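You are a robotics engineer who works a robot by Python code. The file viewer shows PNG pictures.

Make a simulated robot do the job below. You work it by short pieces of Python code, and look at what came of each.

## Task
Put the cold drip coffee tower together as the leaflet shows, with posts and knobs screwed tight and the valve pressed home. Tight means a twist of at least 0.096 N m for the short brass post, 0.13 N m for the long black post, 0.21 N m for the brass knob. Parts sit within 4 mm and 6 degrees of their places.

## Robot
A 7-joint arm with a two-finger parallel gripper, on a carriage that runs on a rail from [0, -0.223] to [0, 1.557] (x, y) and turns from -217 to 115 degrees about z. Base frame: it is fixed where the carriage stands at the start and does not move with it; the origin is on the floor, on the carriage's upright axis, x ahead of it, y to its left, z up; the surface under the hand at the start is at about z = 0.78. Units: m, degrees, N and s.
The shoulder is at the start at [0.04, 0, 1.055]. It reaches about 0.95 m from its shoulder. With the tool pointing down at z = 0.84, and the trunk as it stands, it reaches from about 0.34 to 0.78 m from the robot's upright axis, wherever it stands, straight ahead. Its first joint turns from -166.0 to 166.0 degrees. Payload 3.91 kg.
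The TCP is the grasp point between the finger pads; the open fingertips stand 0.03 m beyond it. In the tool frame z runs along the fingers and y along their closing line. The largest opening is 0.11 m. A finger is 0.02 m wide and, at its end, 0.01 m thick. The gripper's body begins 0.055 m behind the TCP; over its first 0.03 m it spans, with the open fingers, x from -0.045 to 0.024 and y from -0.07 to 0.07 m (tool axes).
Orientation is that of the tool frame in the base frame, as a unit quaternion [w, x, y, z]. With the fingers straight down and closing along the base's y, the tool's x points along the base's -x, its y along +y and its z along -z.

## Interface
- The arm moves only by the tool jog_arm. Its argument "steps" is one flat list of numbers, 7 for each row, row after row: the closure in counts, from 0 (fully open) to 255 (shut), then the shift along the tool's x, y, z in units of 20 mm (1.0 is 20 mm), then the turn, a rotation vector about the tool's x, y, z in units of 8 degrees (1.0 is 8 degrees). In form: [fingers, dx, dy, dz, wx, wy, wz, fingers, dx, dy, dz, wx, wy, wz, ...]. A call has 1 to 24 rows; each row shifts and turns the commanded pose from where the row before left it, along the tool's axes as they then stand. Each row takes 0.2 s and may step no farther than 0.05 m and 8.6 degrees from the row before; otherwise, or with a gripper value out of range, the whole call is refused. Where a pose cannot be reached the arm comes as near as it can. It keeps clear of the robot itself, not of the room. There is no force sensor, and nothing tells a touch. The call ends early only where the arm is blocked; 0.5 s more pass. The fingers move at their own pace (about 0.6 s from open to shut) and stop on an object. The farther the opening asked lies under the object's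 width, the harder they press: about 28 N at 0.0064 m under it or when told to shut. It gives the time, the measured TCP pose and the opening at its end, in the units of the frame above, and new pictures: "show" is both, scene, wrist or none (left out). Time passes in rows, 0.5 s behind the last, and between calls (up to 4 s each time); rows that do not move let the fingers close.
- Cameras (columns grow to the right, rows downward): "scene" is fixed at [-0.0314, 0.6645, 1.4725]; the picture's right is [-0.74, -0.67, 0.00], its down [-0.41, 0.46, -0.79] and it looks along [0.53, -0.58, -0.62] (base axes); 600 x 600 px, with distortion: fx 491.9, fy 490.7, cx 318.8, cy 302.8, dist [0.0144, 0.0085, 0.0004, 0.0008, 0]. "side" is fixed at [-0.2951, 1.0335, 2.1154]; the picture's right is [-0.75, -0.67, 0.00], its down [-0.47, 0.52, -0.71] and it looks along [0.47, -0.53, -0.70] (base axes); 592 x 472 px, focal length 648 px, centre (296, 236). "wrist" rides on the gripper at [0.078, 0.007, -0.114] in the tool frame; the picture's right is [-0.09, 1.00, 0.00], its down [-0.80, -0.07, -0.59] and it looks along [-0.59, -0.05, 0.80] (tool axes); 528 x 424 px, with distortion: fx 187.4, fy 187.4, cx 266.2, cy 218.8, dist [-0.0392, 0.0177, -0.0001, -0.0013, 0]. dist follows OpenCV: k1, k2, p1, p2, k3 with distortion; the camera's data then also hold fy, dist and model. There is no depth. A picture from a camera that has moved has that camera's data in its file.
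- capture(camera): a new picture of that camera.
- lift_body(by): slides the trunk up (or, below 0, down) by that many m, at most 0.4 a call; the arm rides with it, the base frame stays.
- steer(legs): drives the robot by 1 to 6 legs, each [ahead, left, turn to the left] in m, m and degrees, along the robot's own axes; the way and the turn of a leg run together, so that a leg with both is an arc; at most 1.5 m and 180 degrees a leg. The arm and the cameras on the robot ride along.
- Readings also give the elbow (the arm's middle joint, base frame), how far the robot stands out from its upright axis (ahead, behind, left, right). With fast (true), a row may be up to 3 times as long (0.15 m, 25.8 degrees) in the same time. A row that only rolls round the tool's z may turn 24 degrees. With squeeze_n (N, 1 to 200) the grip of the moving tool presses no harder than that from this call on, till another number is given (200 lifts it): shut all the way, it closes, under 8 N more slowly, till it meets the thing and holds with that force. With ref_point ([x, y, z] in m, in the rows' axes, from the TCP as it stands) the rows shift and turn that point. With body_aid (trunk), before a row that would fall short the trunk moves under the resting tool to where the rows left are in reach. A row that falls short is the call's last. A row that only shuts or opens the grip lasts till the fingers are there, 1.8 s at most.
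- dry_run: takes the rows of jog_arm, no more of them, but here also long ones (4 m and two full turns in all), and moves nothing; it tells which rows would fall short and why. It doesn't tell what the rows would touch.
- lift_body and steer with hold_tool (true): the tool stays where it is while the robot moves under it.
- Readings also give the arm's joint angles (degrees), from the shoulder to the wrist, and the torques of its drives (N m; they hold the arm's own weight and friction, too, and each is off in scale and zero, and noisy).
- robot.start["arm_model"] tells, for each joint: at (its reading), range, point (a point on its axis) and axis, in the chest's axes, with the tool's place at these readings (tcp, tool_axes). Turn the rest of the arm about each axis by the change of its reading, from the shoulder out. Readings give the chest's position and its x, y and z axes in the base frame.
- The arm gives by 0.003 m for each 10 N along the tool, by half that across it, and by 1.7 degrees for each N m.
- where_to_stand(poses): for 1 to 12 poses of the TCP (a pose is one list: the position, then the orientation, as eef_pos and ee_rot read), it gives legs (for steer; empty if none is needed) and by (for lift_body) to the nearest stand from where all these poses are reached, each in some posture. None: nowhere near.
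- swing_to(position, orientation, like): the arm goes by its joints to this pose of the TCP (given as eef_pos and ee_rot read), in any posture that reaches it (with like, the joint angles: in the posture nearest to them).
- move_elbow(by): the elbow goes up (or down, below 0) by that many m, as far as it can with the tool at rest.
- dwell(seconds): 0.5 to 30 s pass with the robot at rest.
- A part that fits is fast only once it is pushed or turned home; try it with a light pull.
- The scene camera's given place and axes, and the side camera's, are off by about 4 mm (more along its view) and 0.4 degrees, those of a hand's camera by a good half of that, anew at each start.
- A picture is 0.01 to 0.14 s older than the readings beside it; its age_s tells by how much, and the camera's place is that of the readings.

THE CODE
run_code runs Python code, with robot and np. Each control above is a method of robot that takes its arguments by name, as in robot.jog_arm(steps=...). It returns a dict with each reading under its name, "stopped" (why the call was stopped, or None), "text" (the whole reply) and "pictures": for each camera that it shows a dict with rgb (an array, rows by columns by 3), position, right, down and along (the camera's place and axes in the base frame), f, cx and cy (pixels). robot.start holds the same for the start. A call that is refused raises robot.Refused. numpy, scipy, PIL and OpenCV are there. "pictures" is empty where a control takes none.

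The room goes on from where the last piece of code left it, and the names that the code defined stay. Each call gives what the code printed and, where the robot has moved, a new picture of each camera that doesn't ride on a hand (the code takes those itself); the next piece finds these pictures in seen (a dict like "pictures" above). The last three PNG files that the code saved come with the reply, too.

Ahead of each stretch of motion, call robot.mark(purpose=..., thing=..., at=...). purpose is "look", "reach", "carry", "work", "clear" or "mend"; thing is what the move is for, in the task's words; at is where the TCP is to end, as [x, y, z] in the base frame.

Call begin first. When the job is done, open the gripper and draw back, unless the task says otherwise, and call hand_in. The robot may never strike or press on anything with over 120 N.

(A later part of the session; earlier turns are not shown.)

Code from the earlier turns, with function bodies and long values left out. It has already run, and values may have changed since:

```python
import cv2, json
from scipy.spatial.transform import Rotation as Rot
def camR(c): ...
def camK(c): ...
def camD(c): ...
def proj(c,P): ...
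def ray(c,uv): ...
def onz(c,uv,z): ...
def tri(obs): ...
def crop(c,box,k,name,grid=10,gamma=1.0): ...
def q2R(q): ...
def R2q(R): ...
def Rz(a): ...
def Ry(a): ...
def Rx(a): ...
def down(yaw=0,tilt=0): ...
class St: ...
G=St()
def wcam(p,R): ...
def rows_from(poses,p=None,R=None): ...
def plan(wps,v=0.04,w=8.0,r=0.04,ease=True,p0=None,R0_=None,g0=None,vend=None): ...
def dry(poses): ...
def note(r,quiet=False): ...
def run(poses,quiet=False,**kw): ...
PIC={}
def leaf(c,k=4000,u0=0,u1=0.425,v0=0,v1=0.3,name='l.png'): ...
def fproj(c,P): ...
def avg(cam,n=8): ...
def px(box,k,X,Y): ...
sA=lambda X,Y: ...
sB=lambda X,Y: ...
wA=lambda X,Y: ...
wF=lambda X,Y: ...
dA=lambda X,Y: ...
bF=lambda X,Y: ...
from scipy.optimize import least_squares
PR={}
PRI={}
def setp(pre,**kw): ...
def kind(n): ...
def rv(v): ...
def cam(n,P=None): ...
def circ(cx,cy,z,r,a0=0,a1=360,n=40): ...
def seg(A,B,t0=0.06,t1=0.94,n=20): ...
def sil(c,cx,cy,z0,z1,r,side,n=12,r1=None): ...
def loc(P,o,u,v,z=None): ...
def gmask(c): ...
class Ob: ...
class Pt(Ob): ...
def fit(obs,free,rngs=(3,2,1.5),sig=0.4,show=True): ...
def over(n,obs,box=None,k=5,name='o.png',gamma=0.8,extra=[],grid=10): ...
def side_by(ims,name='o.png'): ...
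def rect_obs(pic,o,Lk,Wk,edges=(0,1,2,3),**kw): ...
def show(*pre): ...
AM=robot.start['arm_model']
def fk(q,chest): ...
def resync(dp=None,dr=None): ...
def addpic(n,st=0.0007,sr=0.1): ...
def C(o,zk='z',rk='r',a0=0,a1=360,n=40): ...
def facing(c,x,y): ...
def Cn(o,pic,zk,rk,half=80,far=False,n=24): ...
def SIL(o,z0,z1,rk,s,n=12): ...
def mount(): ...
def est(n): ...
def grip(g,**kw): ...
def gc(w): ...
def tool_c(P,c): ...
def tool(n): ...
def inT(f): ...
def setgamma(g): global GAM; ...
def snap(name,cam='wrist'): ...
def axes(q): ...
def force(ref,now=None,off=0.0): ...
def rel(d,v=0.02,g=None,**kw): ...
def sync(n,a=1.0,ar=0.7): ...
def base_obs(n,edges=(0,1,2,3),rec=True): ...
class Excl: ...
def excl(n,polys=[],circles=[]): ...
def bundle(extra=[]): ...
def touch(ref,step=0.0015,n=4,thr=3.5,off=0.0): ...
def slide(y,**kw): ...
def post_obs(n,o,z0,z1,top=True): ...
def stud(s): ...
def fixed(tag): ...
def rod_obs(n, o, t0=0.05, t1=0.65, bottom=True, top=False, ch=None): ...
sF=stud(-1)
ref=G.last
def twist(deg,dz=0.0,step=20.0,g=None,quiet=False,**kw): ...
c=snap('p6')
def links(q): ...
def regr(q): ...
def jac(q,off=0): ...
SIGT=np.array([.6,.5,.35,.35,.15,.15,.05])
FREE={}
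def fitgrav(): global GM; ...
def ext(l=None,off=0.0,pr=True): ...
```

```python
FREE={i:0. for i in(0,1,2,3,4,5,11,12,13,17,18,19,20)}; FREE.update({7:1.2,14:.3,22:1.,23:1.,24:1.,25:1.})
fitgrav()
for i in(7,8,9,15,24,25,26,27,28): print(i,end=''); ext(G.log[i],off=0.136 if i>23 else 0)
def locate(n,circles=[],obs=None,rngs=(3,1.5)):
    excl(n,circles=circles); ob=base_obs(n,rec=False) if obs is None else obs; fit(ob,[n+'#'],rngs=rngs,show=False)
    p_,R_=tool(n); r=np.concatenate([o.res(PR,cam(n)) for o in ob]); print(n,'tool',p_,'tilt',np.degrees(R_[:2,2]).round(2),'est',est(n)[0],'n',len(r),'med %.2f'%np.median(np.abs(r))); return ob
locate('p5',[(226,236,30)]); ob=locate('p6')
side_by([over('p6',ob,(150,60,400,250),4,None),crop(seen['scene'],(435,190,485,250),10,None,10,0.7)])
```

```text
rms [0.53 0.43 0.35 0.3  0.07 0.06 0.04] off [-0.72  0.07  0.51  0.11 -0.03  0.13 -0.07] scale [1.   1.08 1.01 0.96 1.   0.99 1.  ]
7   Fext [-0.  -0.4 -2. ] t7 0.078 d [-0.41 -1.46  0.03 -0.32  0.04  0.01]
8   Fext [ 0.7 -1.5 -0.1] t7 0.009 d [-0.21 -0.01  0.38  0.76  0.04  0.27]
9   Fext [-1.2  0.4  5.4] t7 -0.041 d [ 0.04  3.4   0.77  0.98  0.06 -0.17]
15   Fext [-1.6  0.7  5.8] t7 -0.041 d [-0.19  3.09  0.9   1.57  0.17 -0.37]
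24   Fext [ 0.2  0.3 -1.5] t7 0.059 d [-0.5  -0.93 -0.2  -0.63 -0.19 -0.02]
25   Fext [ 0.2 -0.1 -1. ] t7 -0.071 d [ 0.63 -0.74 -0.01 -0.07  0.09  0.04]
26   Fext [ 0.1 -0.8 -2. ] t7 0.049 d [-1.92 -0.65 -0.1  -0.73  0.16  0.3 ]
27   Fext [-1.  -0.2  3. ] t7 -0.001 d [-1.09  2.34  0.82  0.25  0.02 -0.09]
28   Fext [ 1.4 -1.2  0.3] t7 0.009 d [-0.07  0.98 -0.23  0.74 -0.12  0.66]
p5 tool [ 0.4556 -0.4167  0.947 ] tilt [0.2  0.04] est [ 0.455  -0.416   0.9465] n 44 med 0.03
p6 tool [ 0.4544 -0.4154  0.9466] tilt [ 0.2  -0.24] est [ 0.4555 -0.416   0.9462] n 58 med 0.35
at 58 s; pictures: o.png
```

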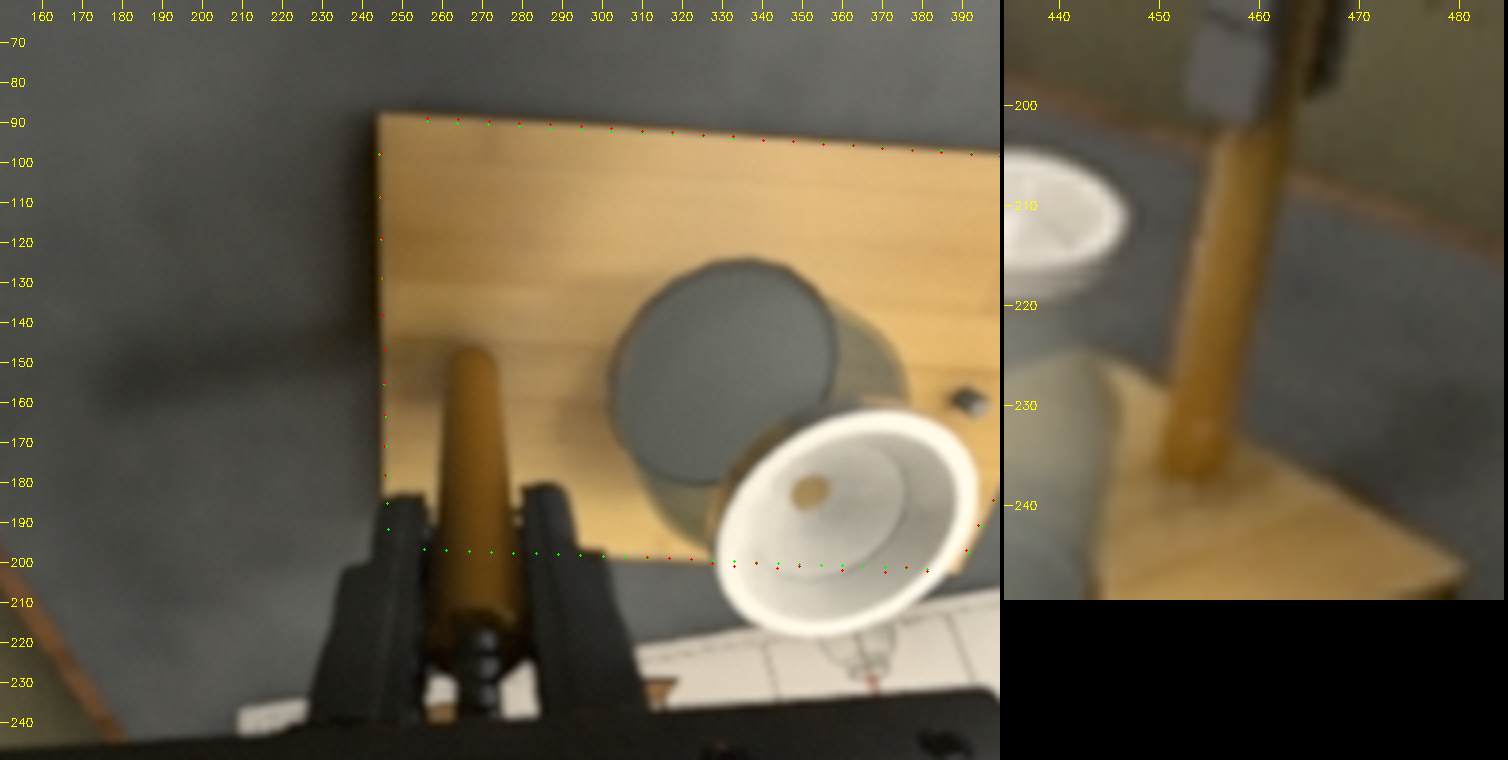

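```python
OCC=[(0,0,0.803,0.865,0.040),(0,0,0.86,0.91,0.031)]   # in base axes: u,v,z0,z1,r
def mask_occ(n,occ=None):
    c=cam(n); m=np.zeros(PIC[n]['m'].shape,np.uint8)
    for oc in (OCC if occ is None else occ):
        if len(oc)==5:
            u,v,z0,z1,r=oc; x,y,_=loc(PR,'base',u,v); Pn=np.vstack([circ(x,y,z0,r,n=24),circ(x,y,z1,r,n=24)])
        else:
            z0,z1=oc; Pn=np.array([loc(PR,'base',a*.03,b*.105,z) for a in(-1,1) for b in np.linspace(-1,1,9) for z in(z0,z1)])
        X=(Pn-c['position'])@camR(c).T; Pn=Pn[(X[:,2]>0.01)&(np.hypot(X[:,0],X[:,1])<2.2*X[:,2])]
        if len(Pn)>2: cv2.fillConvexPoly(m,cv2.convexHull(fproj(c,Pn).round().astype(np.int32)),1)
    PIC[n]['m']|=cv2.dilate(m,np.ones((5,5),np.uint8))
def track(n,fx=True,rngs=(3,1.5)):
    ob=[]; b0=[PR['base.'+k] for k in 'xya']
    if fx: fixed(n)
    for m_ in ([n,'S'+n,'D'+n] if fx else [n]):
        mask_occ(m_); ob+=base_obs(m_,rec=False)
    fit(ob,[n+'#','base.x','base.y','base.a'],rngs=rngs,show=False); p_,R_=tool(n)
    meds=[round(float(np.median(np.abs(np.concatenate([o.res(PR,cam(m_)) for o in ob if o.pic==m_]+[np.zeros(1)])))),2) for m_ in sorted({o.pic for o in ob})]
    print(n,'tool',p_,'tilt',np.degrees(R_[:2,2]).round(2),'est',est(n)[0],'med',meds,'| base %.1f %.1f %.2f'%(PR['base.x']*1e3,PR['base.y']*1e3,np.degrees(PR['base.a'])),'moved %.1f %.1f %.2f'%((PR['base.x']-b0[0])*1e3,(PR['base.y']-b0[1])*1e3,np.degrees(PR['base.a']-b0[2])),'studs',stud(-1)[:2],stud(1)[:2]); return ob
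BASE0={k:PR[k] for k in PR if k.startswith('base')}
OCC.append((0,-0.085,0.803,0.955,0.009))
ob=track('p6')
side_by([over('p6',ob,(230,70,430,230),4,None),over('Sp6',ob,(370,200,490,290),7,None)])
```

```text
p6 tool [ 0.454  -0.4153  0.9466] tilt [ 0.17 -0.22] est [ 0.4555 -0.416   0.9462] med [0.11, 0.08, 0.07] | base 478.1 -334.0 -16.03 moved -0.3 0.1 -0.65 studs [ 0.4546 -0.4157] [ 0.5016 -0.2523]
at 58 s; pictures: o.png
```

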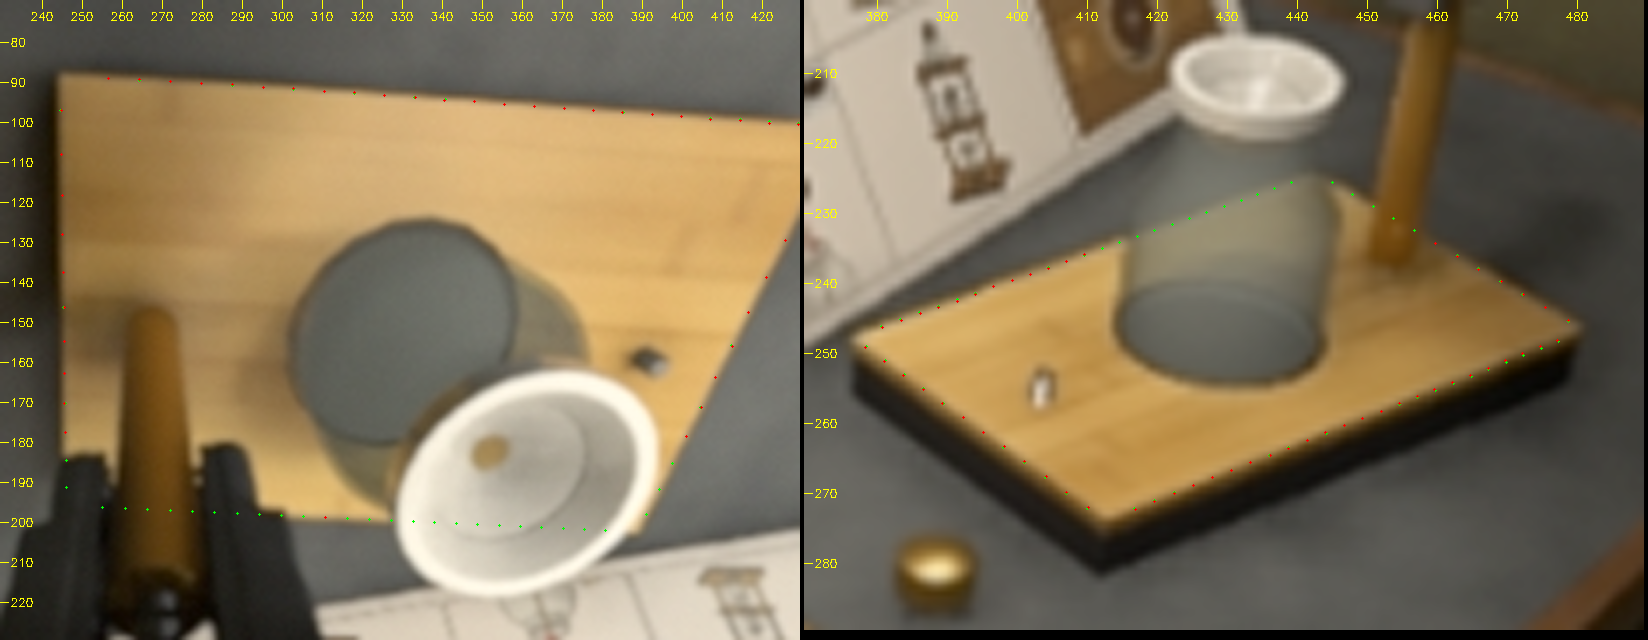

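```python
print(G.last['text'].split('\n')[7])
n=14; ps=[(G.p+np.array([0,0,-0.0012])*(k+1)/n,G.R@Rz(215*(k+1)/n),255) for k in range(n)]
run(ps); ext(off=0.136); snap('p7'); ob=track('p7')
side_by([over('p7',ob,(130,60,400,250),4,None),over('Sp7',ob,(430,200,490,260),10,None)])
```

```text
joints allow a turn about the tool's z of: [250.0, -160.0]
t 60.8 p [ 0.4538 -0.4162  0.9453] err mm [-1.7 -0.4  2. ] rot err [ 0.04  0.11 -0.33] w 0.0177 stop None
   q [17.9, 58.2, -57.6, 75.4, 48.9, 72.2, 146.3] tau [-1.03, -27.63, -8.52, -5.77, -0.01, -0.01, -0.13] xy [-0.0003, 0.0505, 0.1] chest z 1.0548
   Fext [-0.1  0.3  3.1] t7 -0.061 d [-0.31  1.97  0.52  0.54  0.03 -0.09]
p7 tool [ 0.4531 -0.4159  0.9462] tilt [-0.03  0.04] est [ 0.454  -0.4158  0.9458] med [0.22, 0.24, 0.08] | base 477.6 -334.0 -16.87 moved -0.5 0.1 -0.84 studs [ 0.4529 -0.4153] [ 0.5022 -0.2526]
at 61 s; pictures: scene, side, o.png
```

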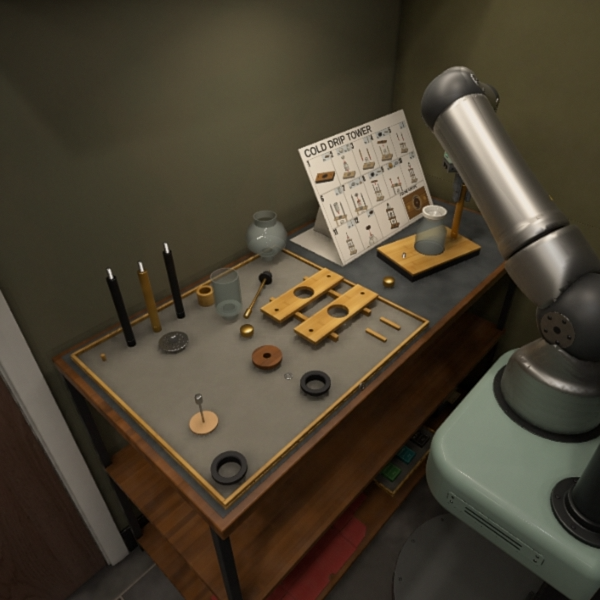

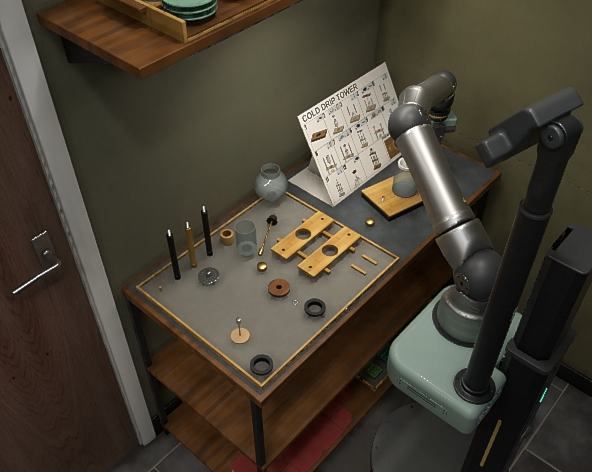

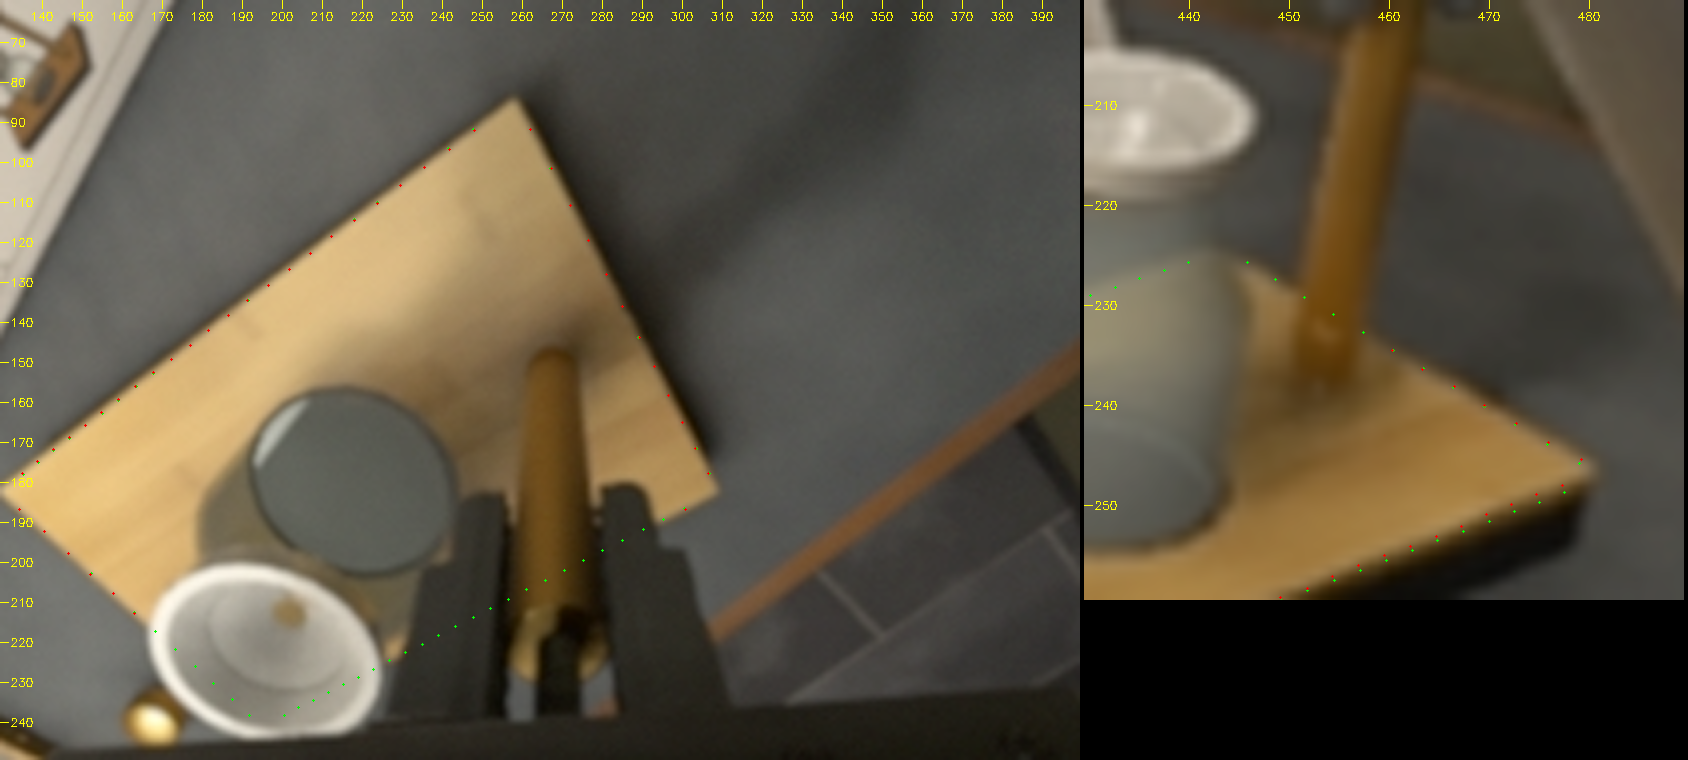

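```python
YAW=112-335
def yawpath(p1,y0,y1,g,step=23.0,gfirst=None):
    n=int(np.ceil(abs(y1-y0)/step)); p0=G.p.copy(); Rr=G.R@down(y0).T
    return [(p0+(np.array(p1)-p0)*(k+1)/n,G.R@Rz(-(y1-y0)*(k+1)/n),g) for k in range(n)]
grip(gc(0.032),quiet=True)
run(yawpath(G.p+[-.002,0.0005,0.0],YAW,120,gc(0.032))); YAW=120
snap('p8'); ob=track('p8')
def standing(n,s,ztop,zb,fixedtoo=True):
    st=stud(s); setp('h',x=st[0],y=st[1],z=ztop,xb=st[0],yb=st[1],zb=zb,r=0.0087)
    PRI['h.x']=(st[0],0.001);PRI['h.y']=(st[1],0.001)
    ow=rod_obs(n,'h',0.02,0.75,ch=None); a=facing(cam(n),st[0],st[1])
    ow+=[Ob(n,lambda P,c:circ(P['h.x'],P['h.y'],P['h.z'],P['h.r'],a+180+k*65-30,a+180+k*65+30,6),thr=.8,mask=False) for k in()]
    for k in(-1,1): ow+=[Ob(n,lambda P,c,k=k:circ(P['h.x'],P['h.y'],P['h.z'],P['h.r'],a+k*115-25,a+k*115+25,6),thr=.8,mask=False)]
    if fixedtoo: ow+=rod_obs('S'+n,'h',0.08,0.6,bottom=False,ch=(1,0,-1))
    fit(ow,['h.x','h.y','h.z','h.xb','h.yb'],rngs=(2,1.5)); return ow
ow=standing('p8',-1,0.9595,0.8095)
side_by([over('p8',ow,(230,125,310,245),7,None,0.7),over('Sp8',ow,(435,165,485,250),10,None,0.7)])
```

```text
t 64.8 p [ 0.4528 -0.4142  0.9444] err mm [-0.7  1.1  1.1] rot err [-0.2   0.11 -0.  ] w 0.0316 stop None
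   q [56.6, 45.4, 13.7, 75.9, -11.5, 60.1, -161.1] tau [-0.69, -31.57, 1.9, -8.61, -0.03, 0.02, -0.03] xy [-0.0003, 0.0504, 0.1] chest z 1.056
p8 tool [ 0.4545 -0.4168  0.9445] tilt [-0.21 -0.14] est [ 0.4536 -0.4151  0.944 ] med [0.06, 0.06, 0.05] | base 478.2 -334.0 -15.38 moved 0.7 -0.0 1.49 studs [ 0.4557 -0.4159] [ 0.5008 -0.252 ]
h.x=456.0(0.3) h.y=-416.5(0.7) h.z=957.6(0.9) h.xb=456.3(0.1) h.yb=-417.7(0.2)
  Sp8 31 med|r| 0.21;  p8 55 med|r| 0.18;
at 65 s; pictures: scene, side, o.png
```

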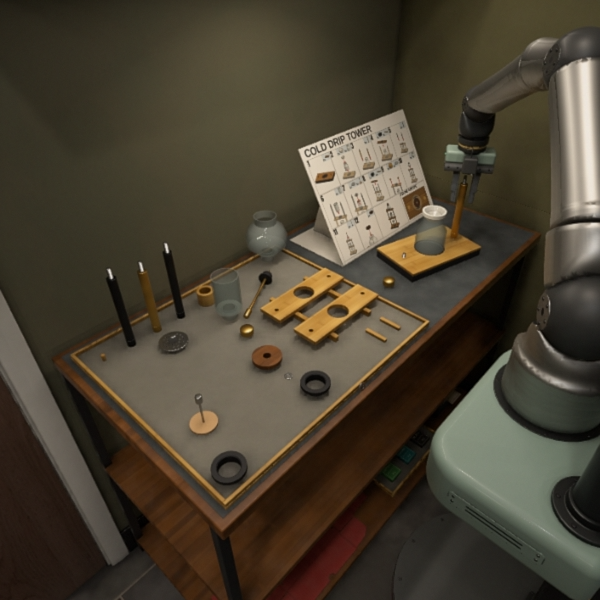

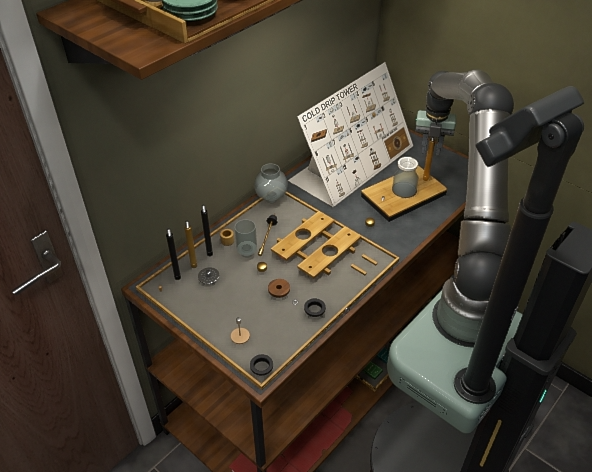

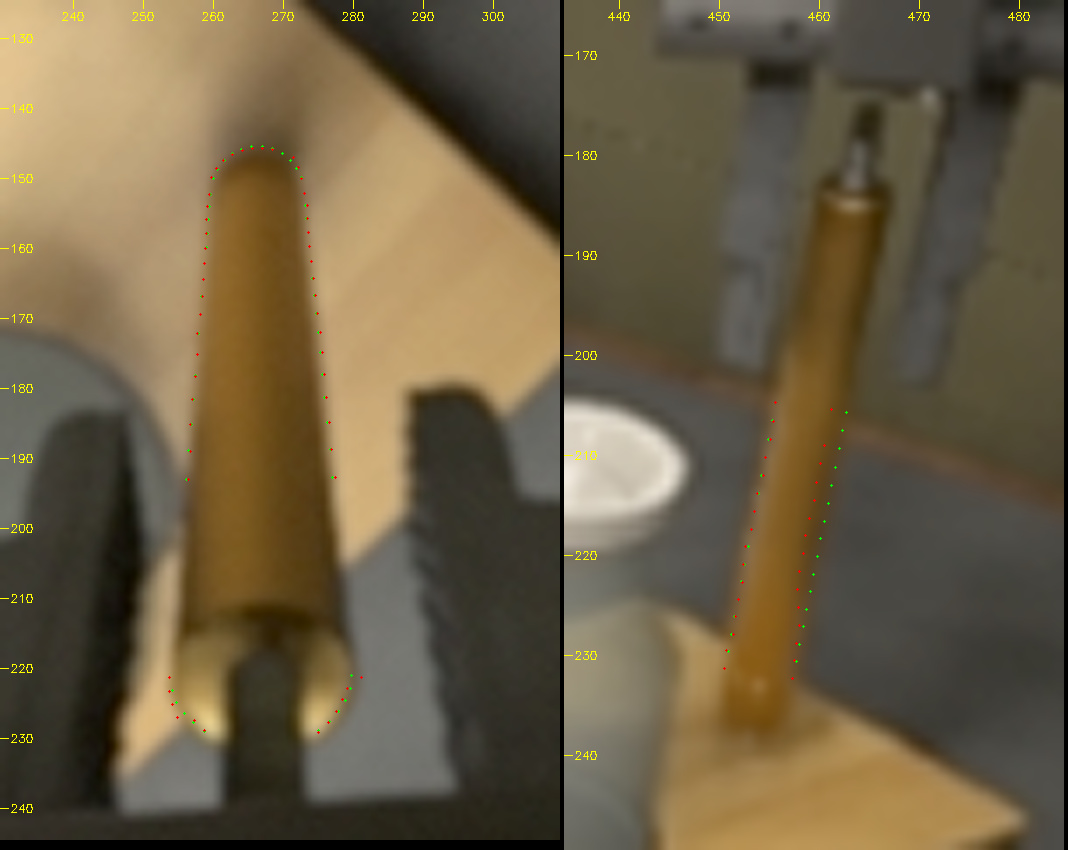

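```python
keep={k:PR[k] for k in('base.x','base.y','base.a')}
for n in('p4','p5','p6','p7','p8'):
    ob=[]
    for m_ in('S'+n,'D'+n): mask_occ(m_); ob+=base_obs(m_,rec=False)
    PR.update(keep); fit(ob,['base.x','base.y','base.a'],rngs=(2,1.5),show=False); print(n,'%.1f %.1f %.2f'%(PR['base.x']*1e3,PR['base.y']*1e3,np.degrees(PR['base.a'])),PIC[n]['age_s'],[round(PR[f'{n}#{i}']*1e3,1) for i in range(6)])
PR.update(keep)
snap('p8b'); print(PIC['p8b']['age_s'],PIC['p8b']['position'],PIC['p8']['position'],np.abs(PIC['p8b']['rgb'].astype(float)-PIC['p8']['rgb']).mean())
ob=track('p8b',fx=False)
```

```text
p4 478.3 -334.0 -15.48 0.13 [0.4, 0.4, -0.7, 0.8, -0.3, 0.0]
p5 478.2 -334.0 -15.58 0.111 [0.4, 0.5, 0.4, 0.8, -1.4, 0.3]
p6 478.2 -334.0 -15.54 0.11 [-0.3, -0.7, 0.1, -1.0, -0.7, 2.9]
p7 478.3 -334.1 -15.54 0.123 [0.7, 0.2, 0.9, 0.5, -3.7, 2.3]
p8 478.2 -334.1 -15.58 0.119 [0.4, 0.0, -0.4, 0.1, 0.2, -1.0]
0.119 [ 0.4878 -0.4856  1.0575] [ 0.4878 -0.4856  1.0575] 1.9808968219935201
p8b tool [ 0.4548 -0.4163  0.9445] tilt [-0.19 -0.12] est [ 0.4536 -0.415   0.944 ] med [0.03] | base 478.5 -333.5 -15.28 moved 0.2 0.5 0.10 studs [ 0.4561 -0.4155] [ 0.5009 -0.2515]
at 65 s; pictures: none, as the robot has not moved
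```

```python
PR['base.x'],PR['base.y'],PR['base.a']=0.4783,-0.3341,BASE0['base.a']
def stroke(deg,dz,sq,step=20.0,shift=(0,0,0)):
    global YAW
    n=int(np.ceil(deg/step)); p0=G.p.copy(); Rr=G.R.copy()
    run([(p0,Rr,255)],squeeze_n=sq,quiet=True); w0=G.last['width']
    run([(p0+(np.array([0,0,-dz])+shift)*(k+1)/n,Rr@Rz(deg*(k+1)/n),255) for k in range(n)]); YAW-=deg
    return ext()[1][6]
def rewind(y1,gopen,d=(0,0,0)):
    global YAW
    grip(gc(gopen),quiet=True); run(yawpath(G.p+np.array(d),YAW,y1,gc(gopen)),quiet=True); YAW=y1
def top_of(n,s,ztop,r=0.0087):
    """post top from the hand picture: far arc of its top face, post axis taken on the stud"""
    st=stud(s); setp('t',x=st[0],y=st[1],z=ztop,r=r); a=facing(cam(n),st[0],st[1])
    ob=[Ob(n,C('t','z','r',a+k*118-28,a+k*118+28,8),thr=.8,mask=False) for k in(-1,1)]
    fit(ob,['t.z'],rngs=(2,1.5),show=False); return PR['t.z']
locate('p8b'); print(top_of('p8b',-1,0.958))
rel([0.0011,0.0002,0],quiet=True)
stroke(350,0.001,12)
rewind(120,0.032); snap('p9'); fixed('p9'); mask_occ('p9'); locate('p9'); print(top_of('p9',-1,0.957))
side_by([crop(PIC[n],(445,170,480,245),10,None,10,0.7) for n in('Sp8','Sp9')]+[crop(PIC[n],(240,135,295,240),7,None,10,0.7) for n in('p8b','p9')])
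```

```text
p8b tool [ 0.4546 -0.4169  0.9445] tilt [-0.21 -0.15] est [ 0.4536 -0.415   0.944 ] n 42 med 0.05
0.95693092981623
t 70.5 p [ 0.4547 -0.4171  0.9435] err mm [ 0.1 -2.   1.2] rot err [-0.05 -0.1   0.05] w 0.018 stop None
   q [17.2, 59.2, -59.3, 75.7, 50.8, 72.5, 152.0] tau [-1.91, -27.91, -7.57, -5.69, 0.15, 0.17, 0.04] xy [-0.0003, 0.0505, 0.1] chest z 1.0541
   Fext [-1.3 -0.9  3.6] t7 0.108 d [-1.19  1.69  1.76  0.41  0.19  0.1 ]
p9 tool [ 0.4548 -0.4166  0.9435] tilt [ 0.11 -0.04] est [ 0.4536 -0.4159  0.943 ] n 42 med 0.03
0.9562063979737618
at 75 s; pictures: scene, side, o.png
```

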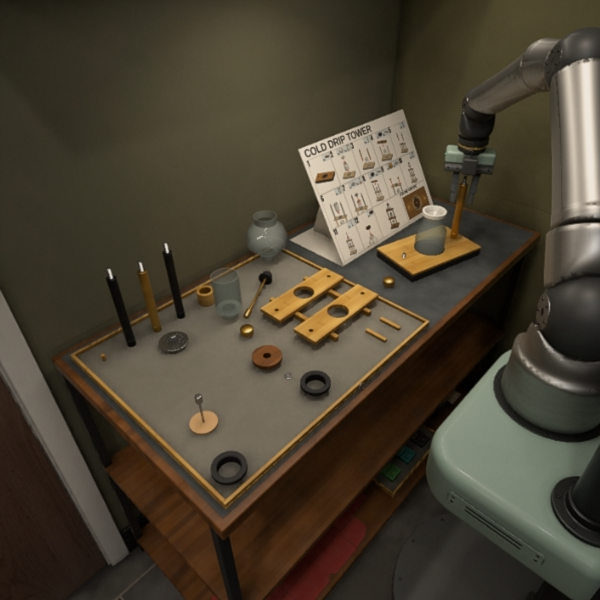

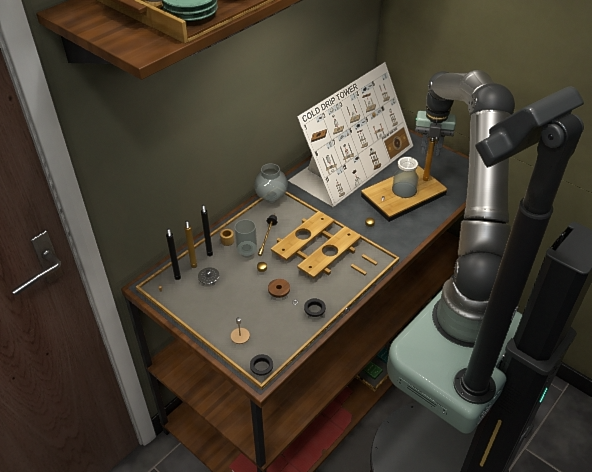

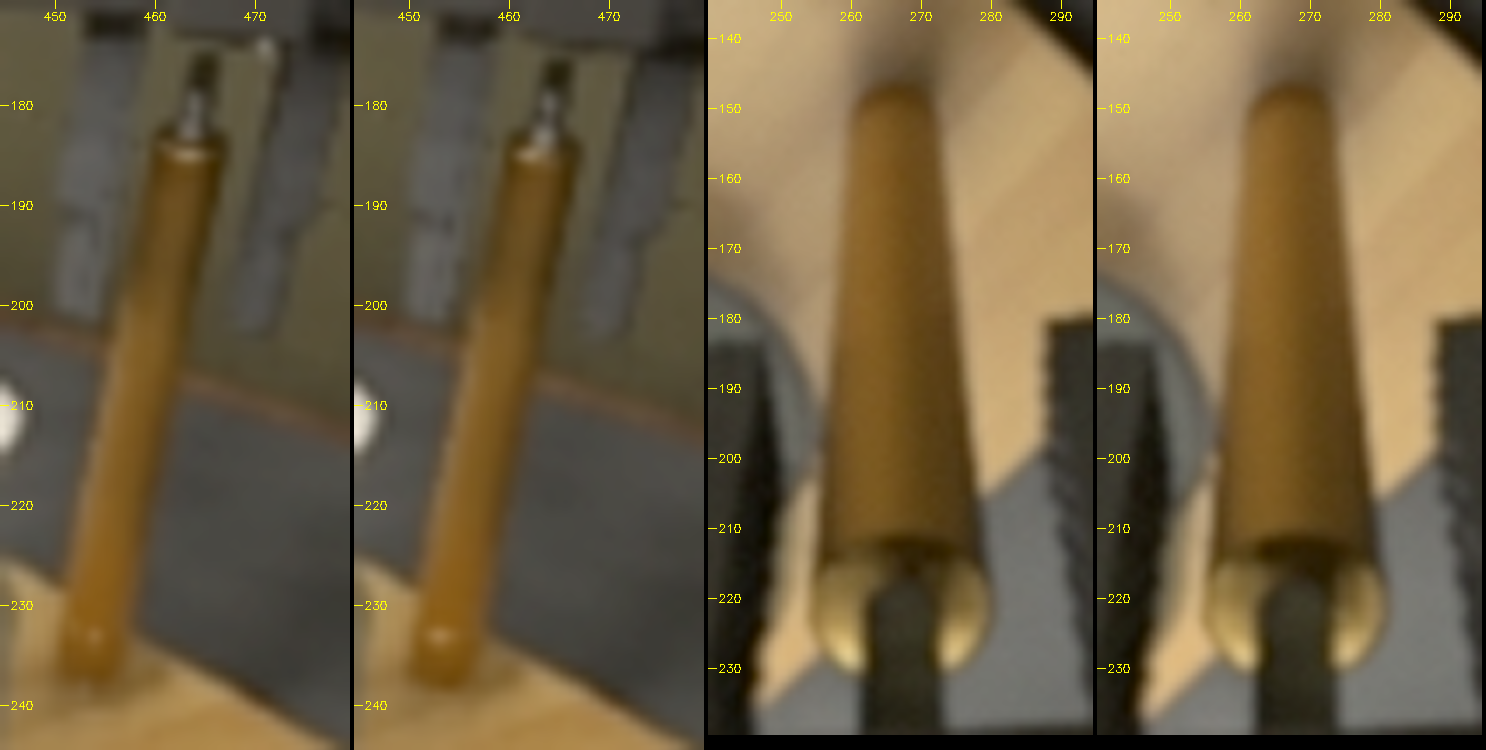

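```python
def cycle(tag,s,ztop,sq=12,dz=0.0008,y1=120,deg=350,gopen=0.03,d=(0,0,0)):
    t7=stroke(deg,dz,sq)
    rewind(y1,gopen,d); snap(tag); mask_occ(tag); locate(tag); z=top_of(tag,s,ztop); print('  TOP %.4f'%z); return t7,z
t7,z=cycle('p10',-1,0.9555,d=(0.0005,0.0003,0))
if t7<0.13: t7,z=cycle('p11',-1,z-0.001)
fixed('p11'); side_by([crop(PIC[n],(445,170,480,245),10,None,10,0.7) for n in('Sp9','Sp11')])
```

```text
t 79.8 p [ 0.4534 -0.4149  0.9424] err mm [-1.2  0.2  0.9] rot err [-0.05 -0.1  -0.05] w 0.0175 stop None
   q [16.9, 59.6, -59.8, 75.9, 51.4, 72.6, 151.8] tau [-2.54, -31.77, -9.17, -7.53, 0.14, 0.14, -0.16] xy [-0.0003, 0.0504, 0.1] chest z 1.0556
   Fext [-2.  -1.1 -3.1] t7 -0.091 d [-1.82 -1.88  0.28 -1.59  0.18  0.06]
p10 tool [ 0.4546 -0.4167  0.9431] tilt [ 0.25 -0.19] est [ 0.454  -0.4161  0.9426] n 42 med 0.04
  TOP 0.9554
t 89.3 p [ 0.4551 -0.4158  0.9412] err mm [-0.  -1.   0.5] rot err [-0.15 -0.06  0.1 ] w 0.0176 stop None
   q [16.9, 59.8, -59.9, 75.8, 51.7, 72.6, 151.5] tau [-1.31, -32.38, -10.16, -6.77, 0.13, 0.02, -0.18] xy [-0.0003, 0.0504, 0.1] chest z 1.0554
   Fext [-0.8 -0.2 -3.7] t7 -0.111 d [-0.59 -2.4  -0.67 -0.82  0.17 -0.06]
p11 tool [ 0.4554 -0.4159  0.943 ] tilt [ 0.18 -0.21] est [ 0.4544 -0.414   0.9423] n 42 med 0.04
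  TOP 0.9537
at 93 s; pictures: scene, side, o.png
```

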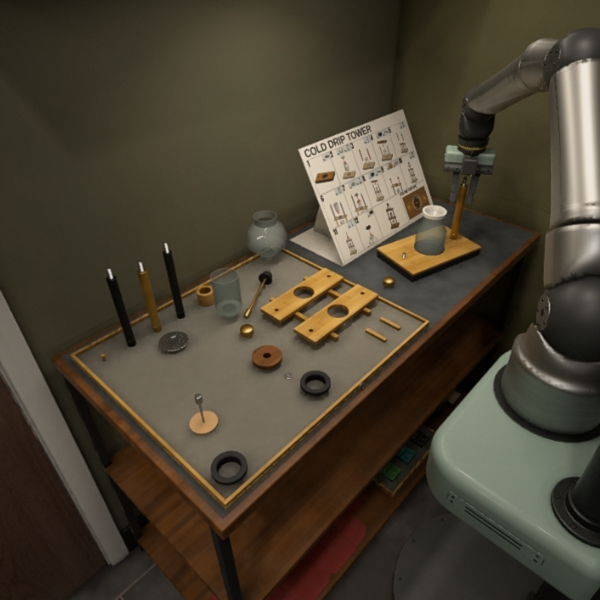

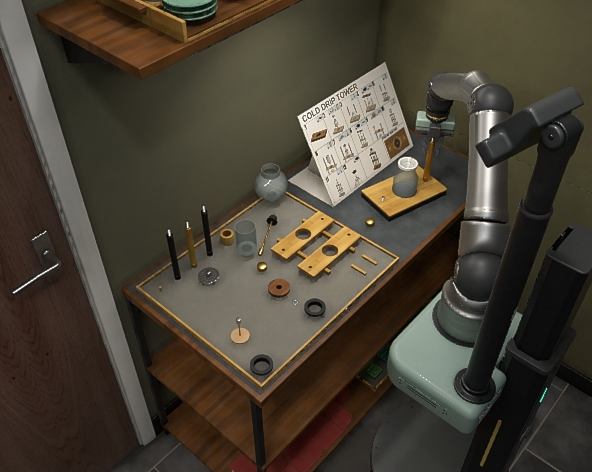

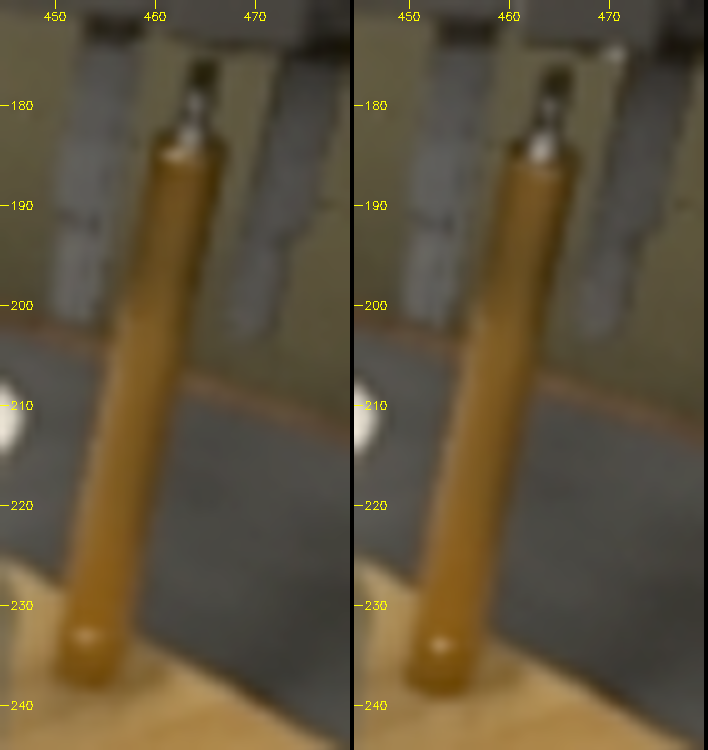

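```python
stroke(170,0.0006,12); fixed('p12'); 
def basecheck(n):
    keep={k:PR[k] for k in('base.x','base.y','base.a')}; ob=[]
    for m_ in('S'+n,'D'+n): mask_occ(m_); ob+=base_obs(m_,rec=False)
    fit(ob,['base.x','base.y','base.a'],rngs=(3,2,1.5),show=False); o=(PR['base.x']*1e3,PR['base.y']*1e3,np.degrees(PR['base.a'])); print(n,'base %.1f %.1f %.2f'%o); PR.update(keep); return o
basecheck('p12')
side_by([crop(PIC[n],(445,215,470,245),14,None,10,0.7) for n in('Sp8','Sp9','Sp11','Sp12')])
```

```text
t 96.7 p [ 0.4519 -0.4166  0.9426] err mm [-3.2 -1.8  2.5] rot err [0.   0.   0.46] w 0.0177 stop None
   q [34.2, 47.2, -24.2, 75.7, 20.1, 61.4, -11.5] tau [0.14, -29.79, -3.79, -8.35, -0.5, -0.06, 0.06] xy [-0.0003, 0.0505, 0.1] chest z 1.0562
   Fext [0.6 1.4 1.1] t7 0.128 d [ 0.86  0.73 -0.31  0.03 -0.41 -0.17]
p12 base 478.2 -334.0 -15.54
at 97 s; pictures: scene, side, o.png
```

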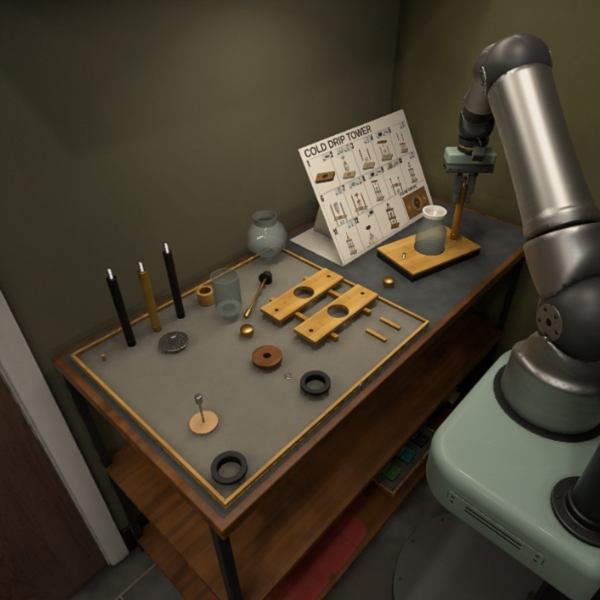

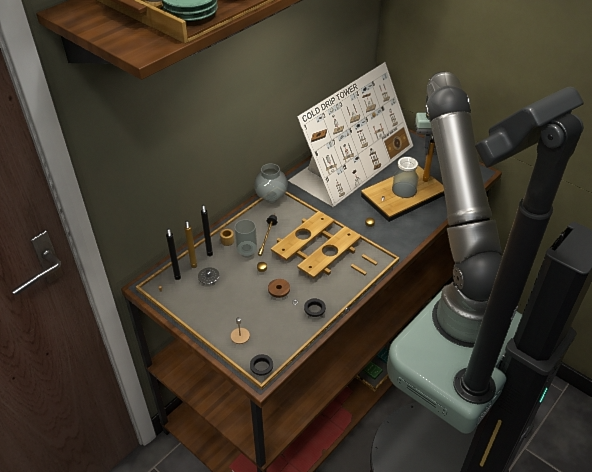

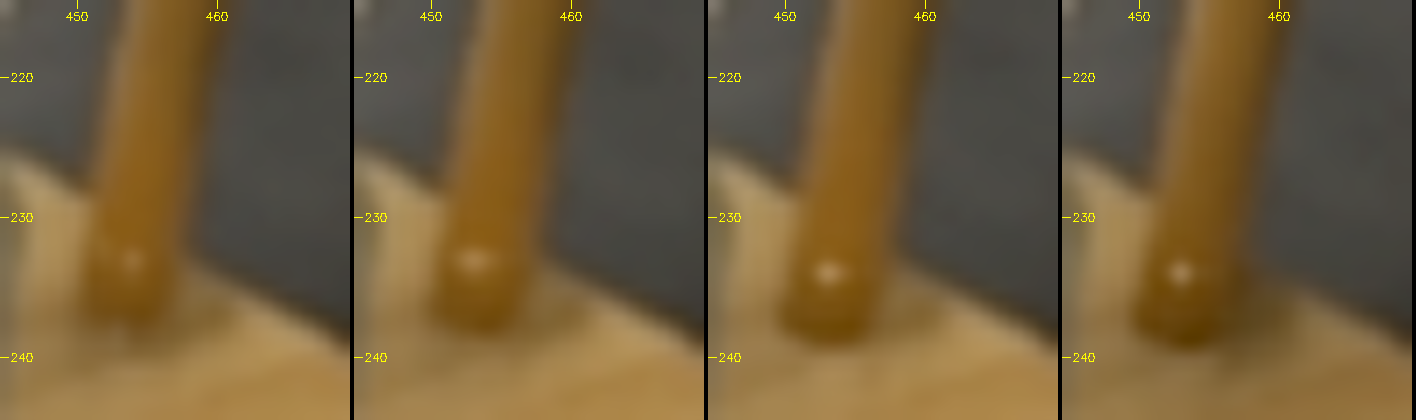

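```python
def tighten(deg,sq,step=6.0):
    global YAW
    n=int(np.ceil(deg/step)); p0=G.p.copy(); Rr=G.R.copy()
    run([(p0,Rr@Rz(deg*(k+1)/n),255) for k in range(n)],squeeze_n=sq); YAW-=deg; return ext()[1][6]
tighten(36,20); fixed('p13'); basecheck('p13')
```

```text
t 98.3 p [ 0.4538 -0.4142  0.9415] err mm [-1.3  0.6  1.4] rot err [-0.08 -0.08  0.3 ] w 0.0177 stop None
   q [29.1, 49.1, -33.1, 75.9, 27.7, 62.8, 20.0] tau [-0.07, -28.12, -5.35, -7.04, -0.19, 0.03, 0.08] xy [-0.0003, 0.0504, 0.1] chest z 1.056
   Fext [0.8 1.  3.1] t7 0.148 d [ 0.65  1.99 -0.38  1.02 -0.11 -0.09]
p13 base 478.2 -334.0 -15.57
at 98 s; pictures: scene, side
```

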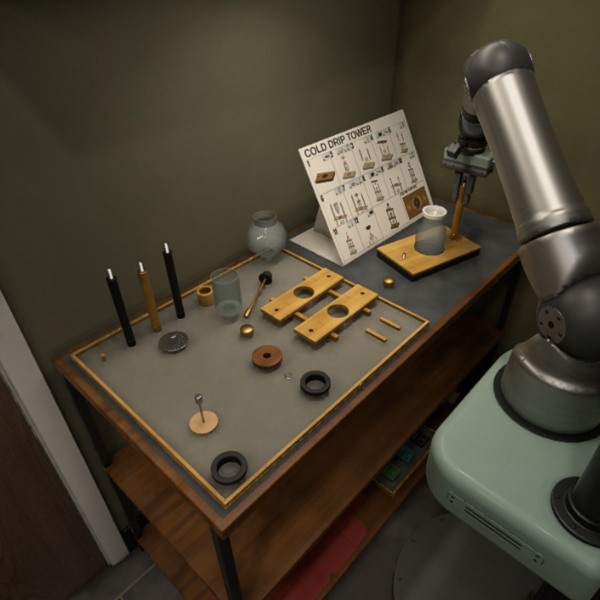

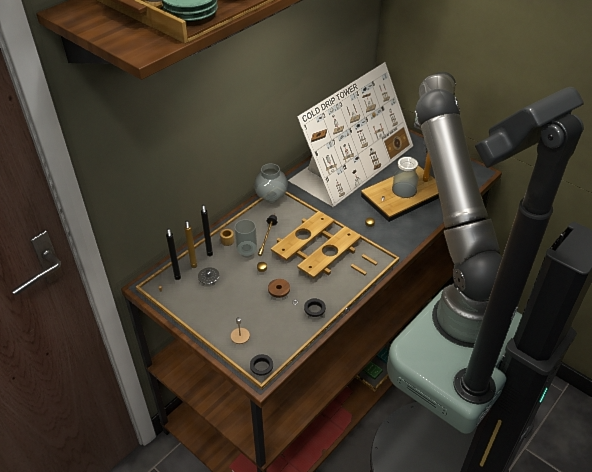

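```python
def avgt7(n=4):
    v=[]
    for i in range(n):
        r=robot.dwell(seconds=0.5); note(r,True); v.append(ext(pr=False)[1][6])
    print('   t7s',np.round(v,2),'mean %.3f'%np.mean(v),'yaw err %.2f'%Rot.from_matrix(q2R(r['ee_rot'])@G.R.T).as_rotvec(degrees=True)[2]); return np.mean(v)
snap('p13'); tighten(36,200); avgt7(3); fixed('p14'); basecheck('p14'); snap('p14')
side_by([crop(PIC[n],(445,215,470,245),12,None,10,0.7) for n in('Sp12','Sp13','Sp14')]+[crop(PIC[n],(245,195,295,242),8,None,10,0.7) for n in('p13','p14')])
```

```text
t 99.8 p [ 0.4546 -0.4143  0.9408] err mm [-0.5  0.5  0.7] rot err [-0.16  0.04  0.57] w 0.0174 stop None
   q [25.5, 51.3, -40.0, 75.7, 33.6, 64.8, 52.5] tau [1.89, -28.19, -7.85, -5.73, -0.57, -0.06, 0.1] xy [-0.0003, 0.0505, 0.1] chest z 1.056
   Fext [3.5 2.2 2.9] t7 0.168 d [ 2.61  1.8  -1.69  1.99 -0.5  -0.18]
   t7s [0.21 0.15 0.14] mean 0.165 yaw err 0.57
p14 base 478.1 -334.0 -15.60
at 101 s; pictures: scene, side, o.png
```

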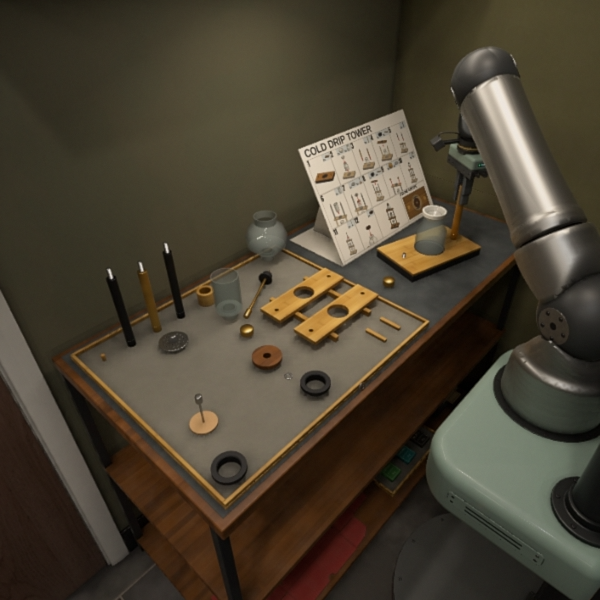

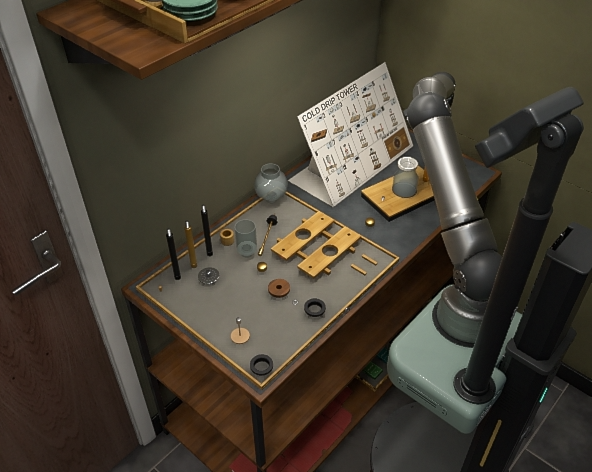

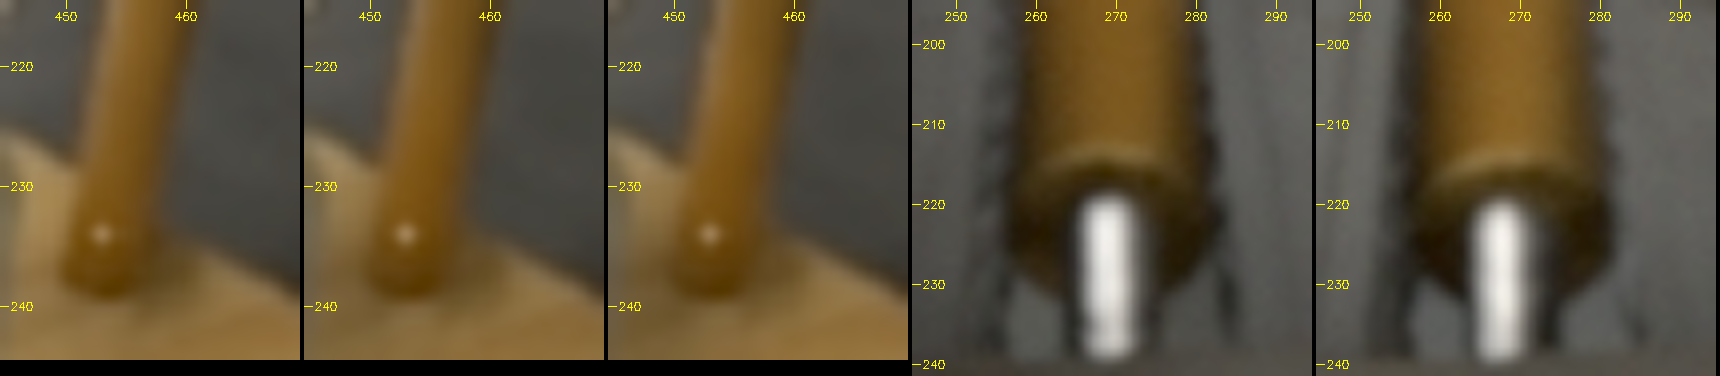

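```python
sF=stud(-1); robot.mark(purpose='clear',thing='short brass post',at=[sF[0],sF[1],1.04])
grip(gc(0.036),quiet=True)
run(plan([(G.p+[0,0,0.10],down(-105)),([0.56,-0.10,1.06],down(-10))],v=0.045,w=8.4,r=0.025),quiet=True)
pB=np.array([PR['B1.x'],PR['B1.y']]); robot.mark(purpose='reach',thing='short brass post',at=[pB[0],pB[1],0.925])
slide(0.205)
run(plan([([0.70,pB[1]-0.005,1.045],down(85)),([pB[0],pB[1],1.0],down(90))],v=0.045,w=8.4,r=0.03))
c=snap('q1'); fixed('q1')
side_by([crop(c,(200,0,360,250),3,None,20,0.8)]+[crop(PIC[n],(445,170,480,245),10,None,10,0.7) for n in('Sp11','Sq1')])
```

```text
t 107.0 p [0.5576 0.0513 1.0626] err mm [0. 0. 0.] rot err [-0.23  0.02 -0.1 ] w 0.0354 stop None
   q [2.7, 26.3, -18.5, 89.2, 8.6, 66.0, -13.0] tau [-0.8, -23.49, -1.81, -9.02, -0.15, 0.14, -0.13] xy [0.0017, 0.2044, -0.1] chest z 1.0548
t 111.1 p [0.7387 0.308  0.9977] err mm [-0.1  0.8 -2.3] rot err [-0.32  0.16 -0.16] w 0.0354 stop None
   q [-6.5, 59.3, 6.2, 39.2, -5.6, 82.0, -79.5] tau [-0.61, -35.18, 1.07, -9.87, -0.13, 0.15, -0.1] xy [-0.0043, 0.2036, -0.0] chest z 1.0543
at 111 s; pictures: scene, side, o.png
```

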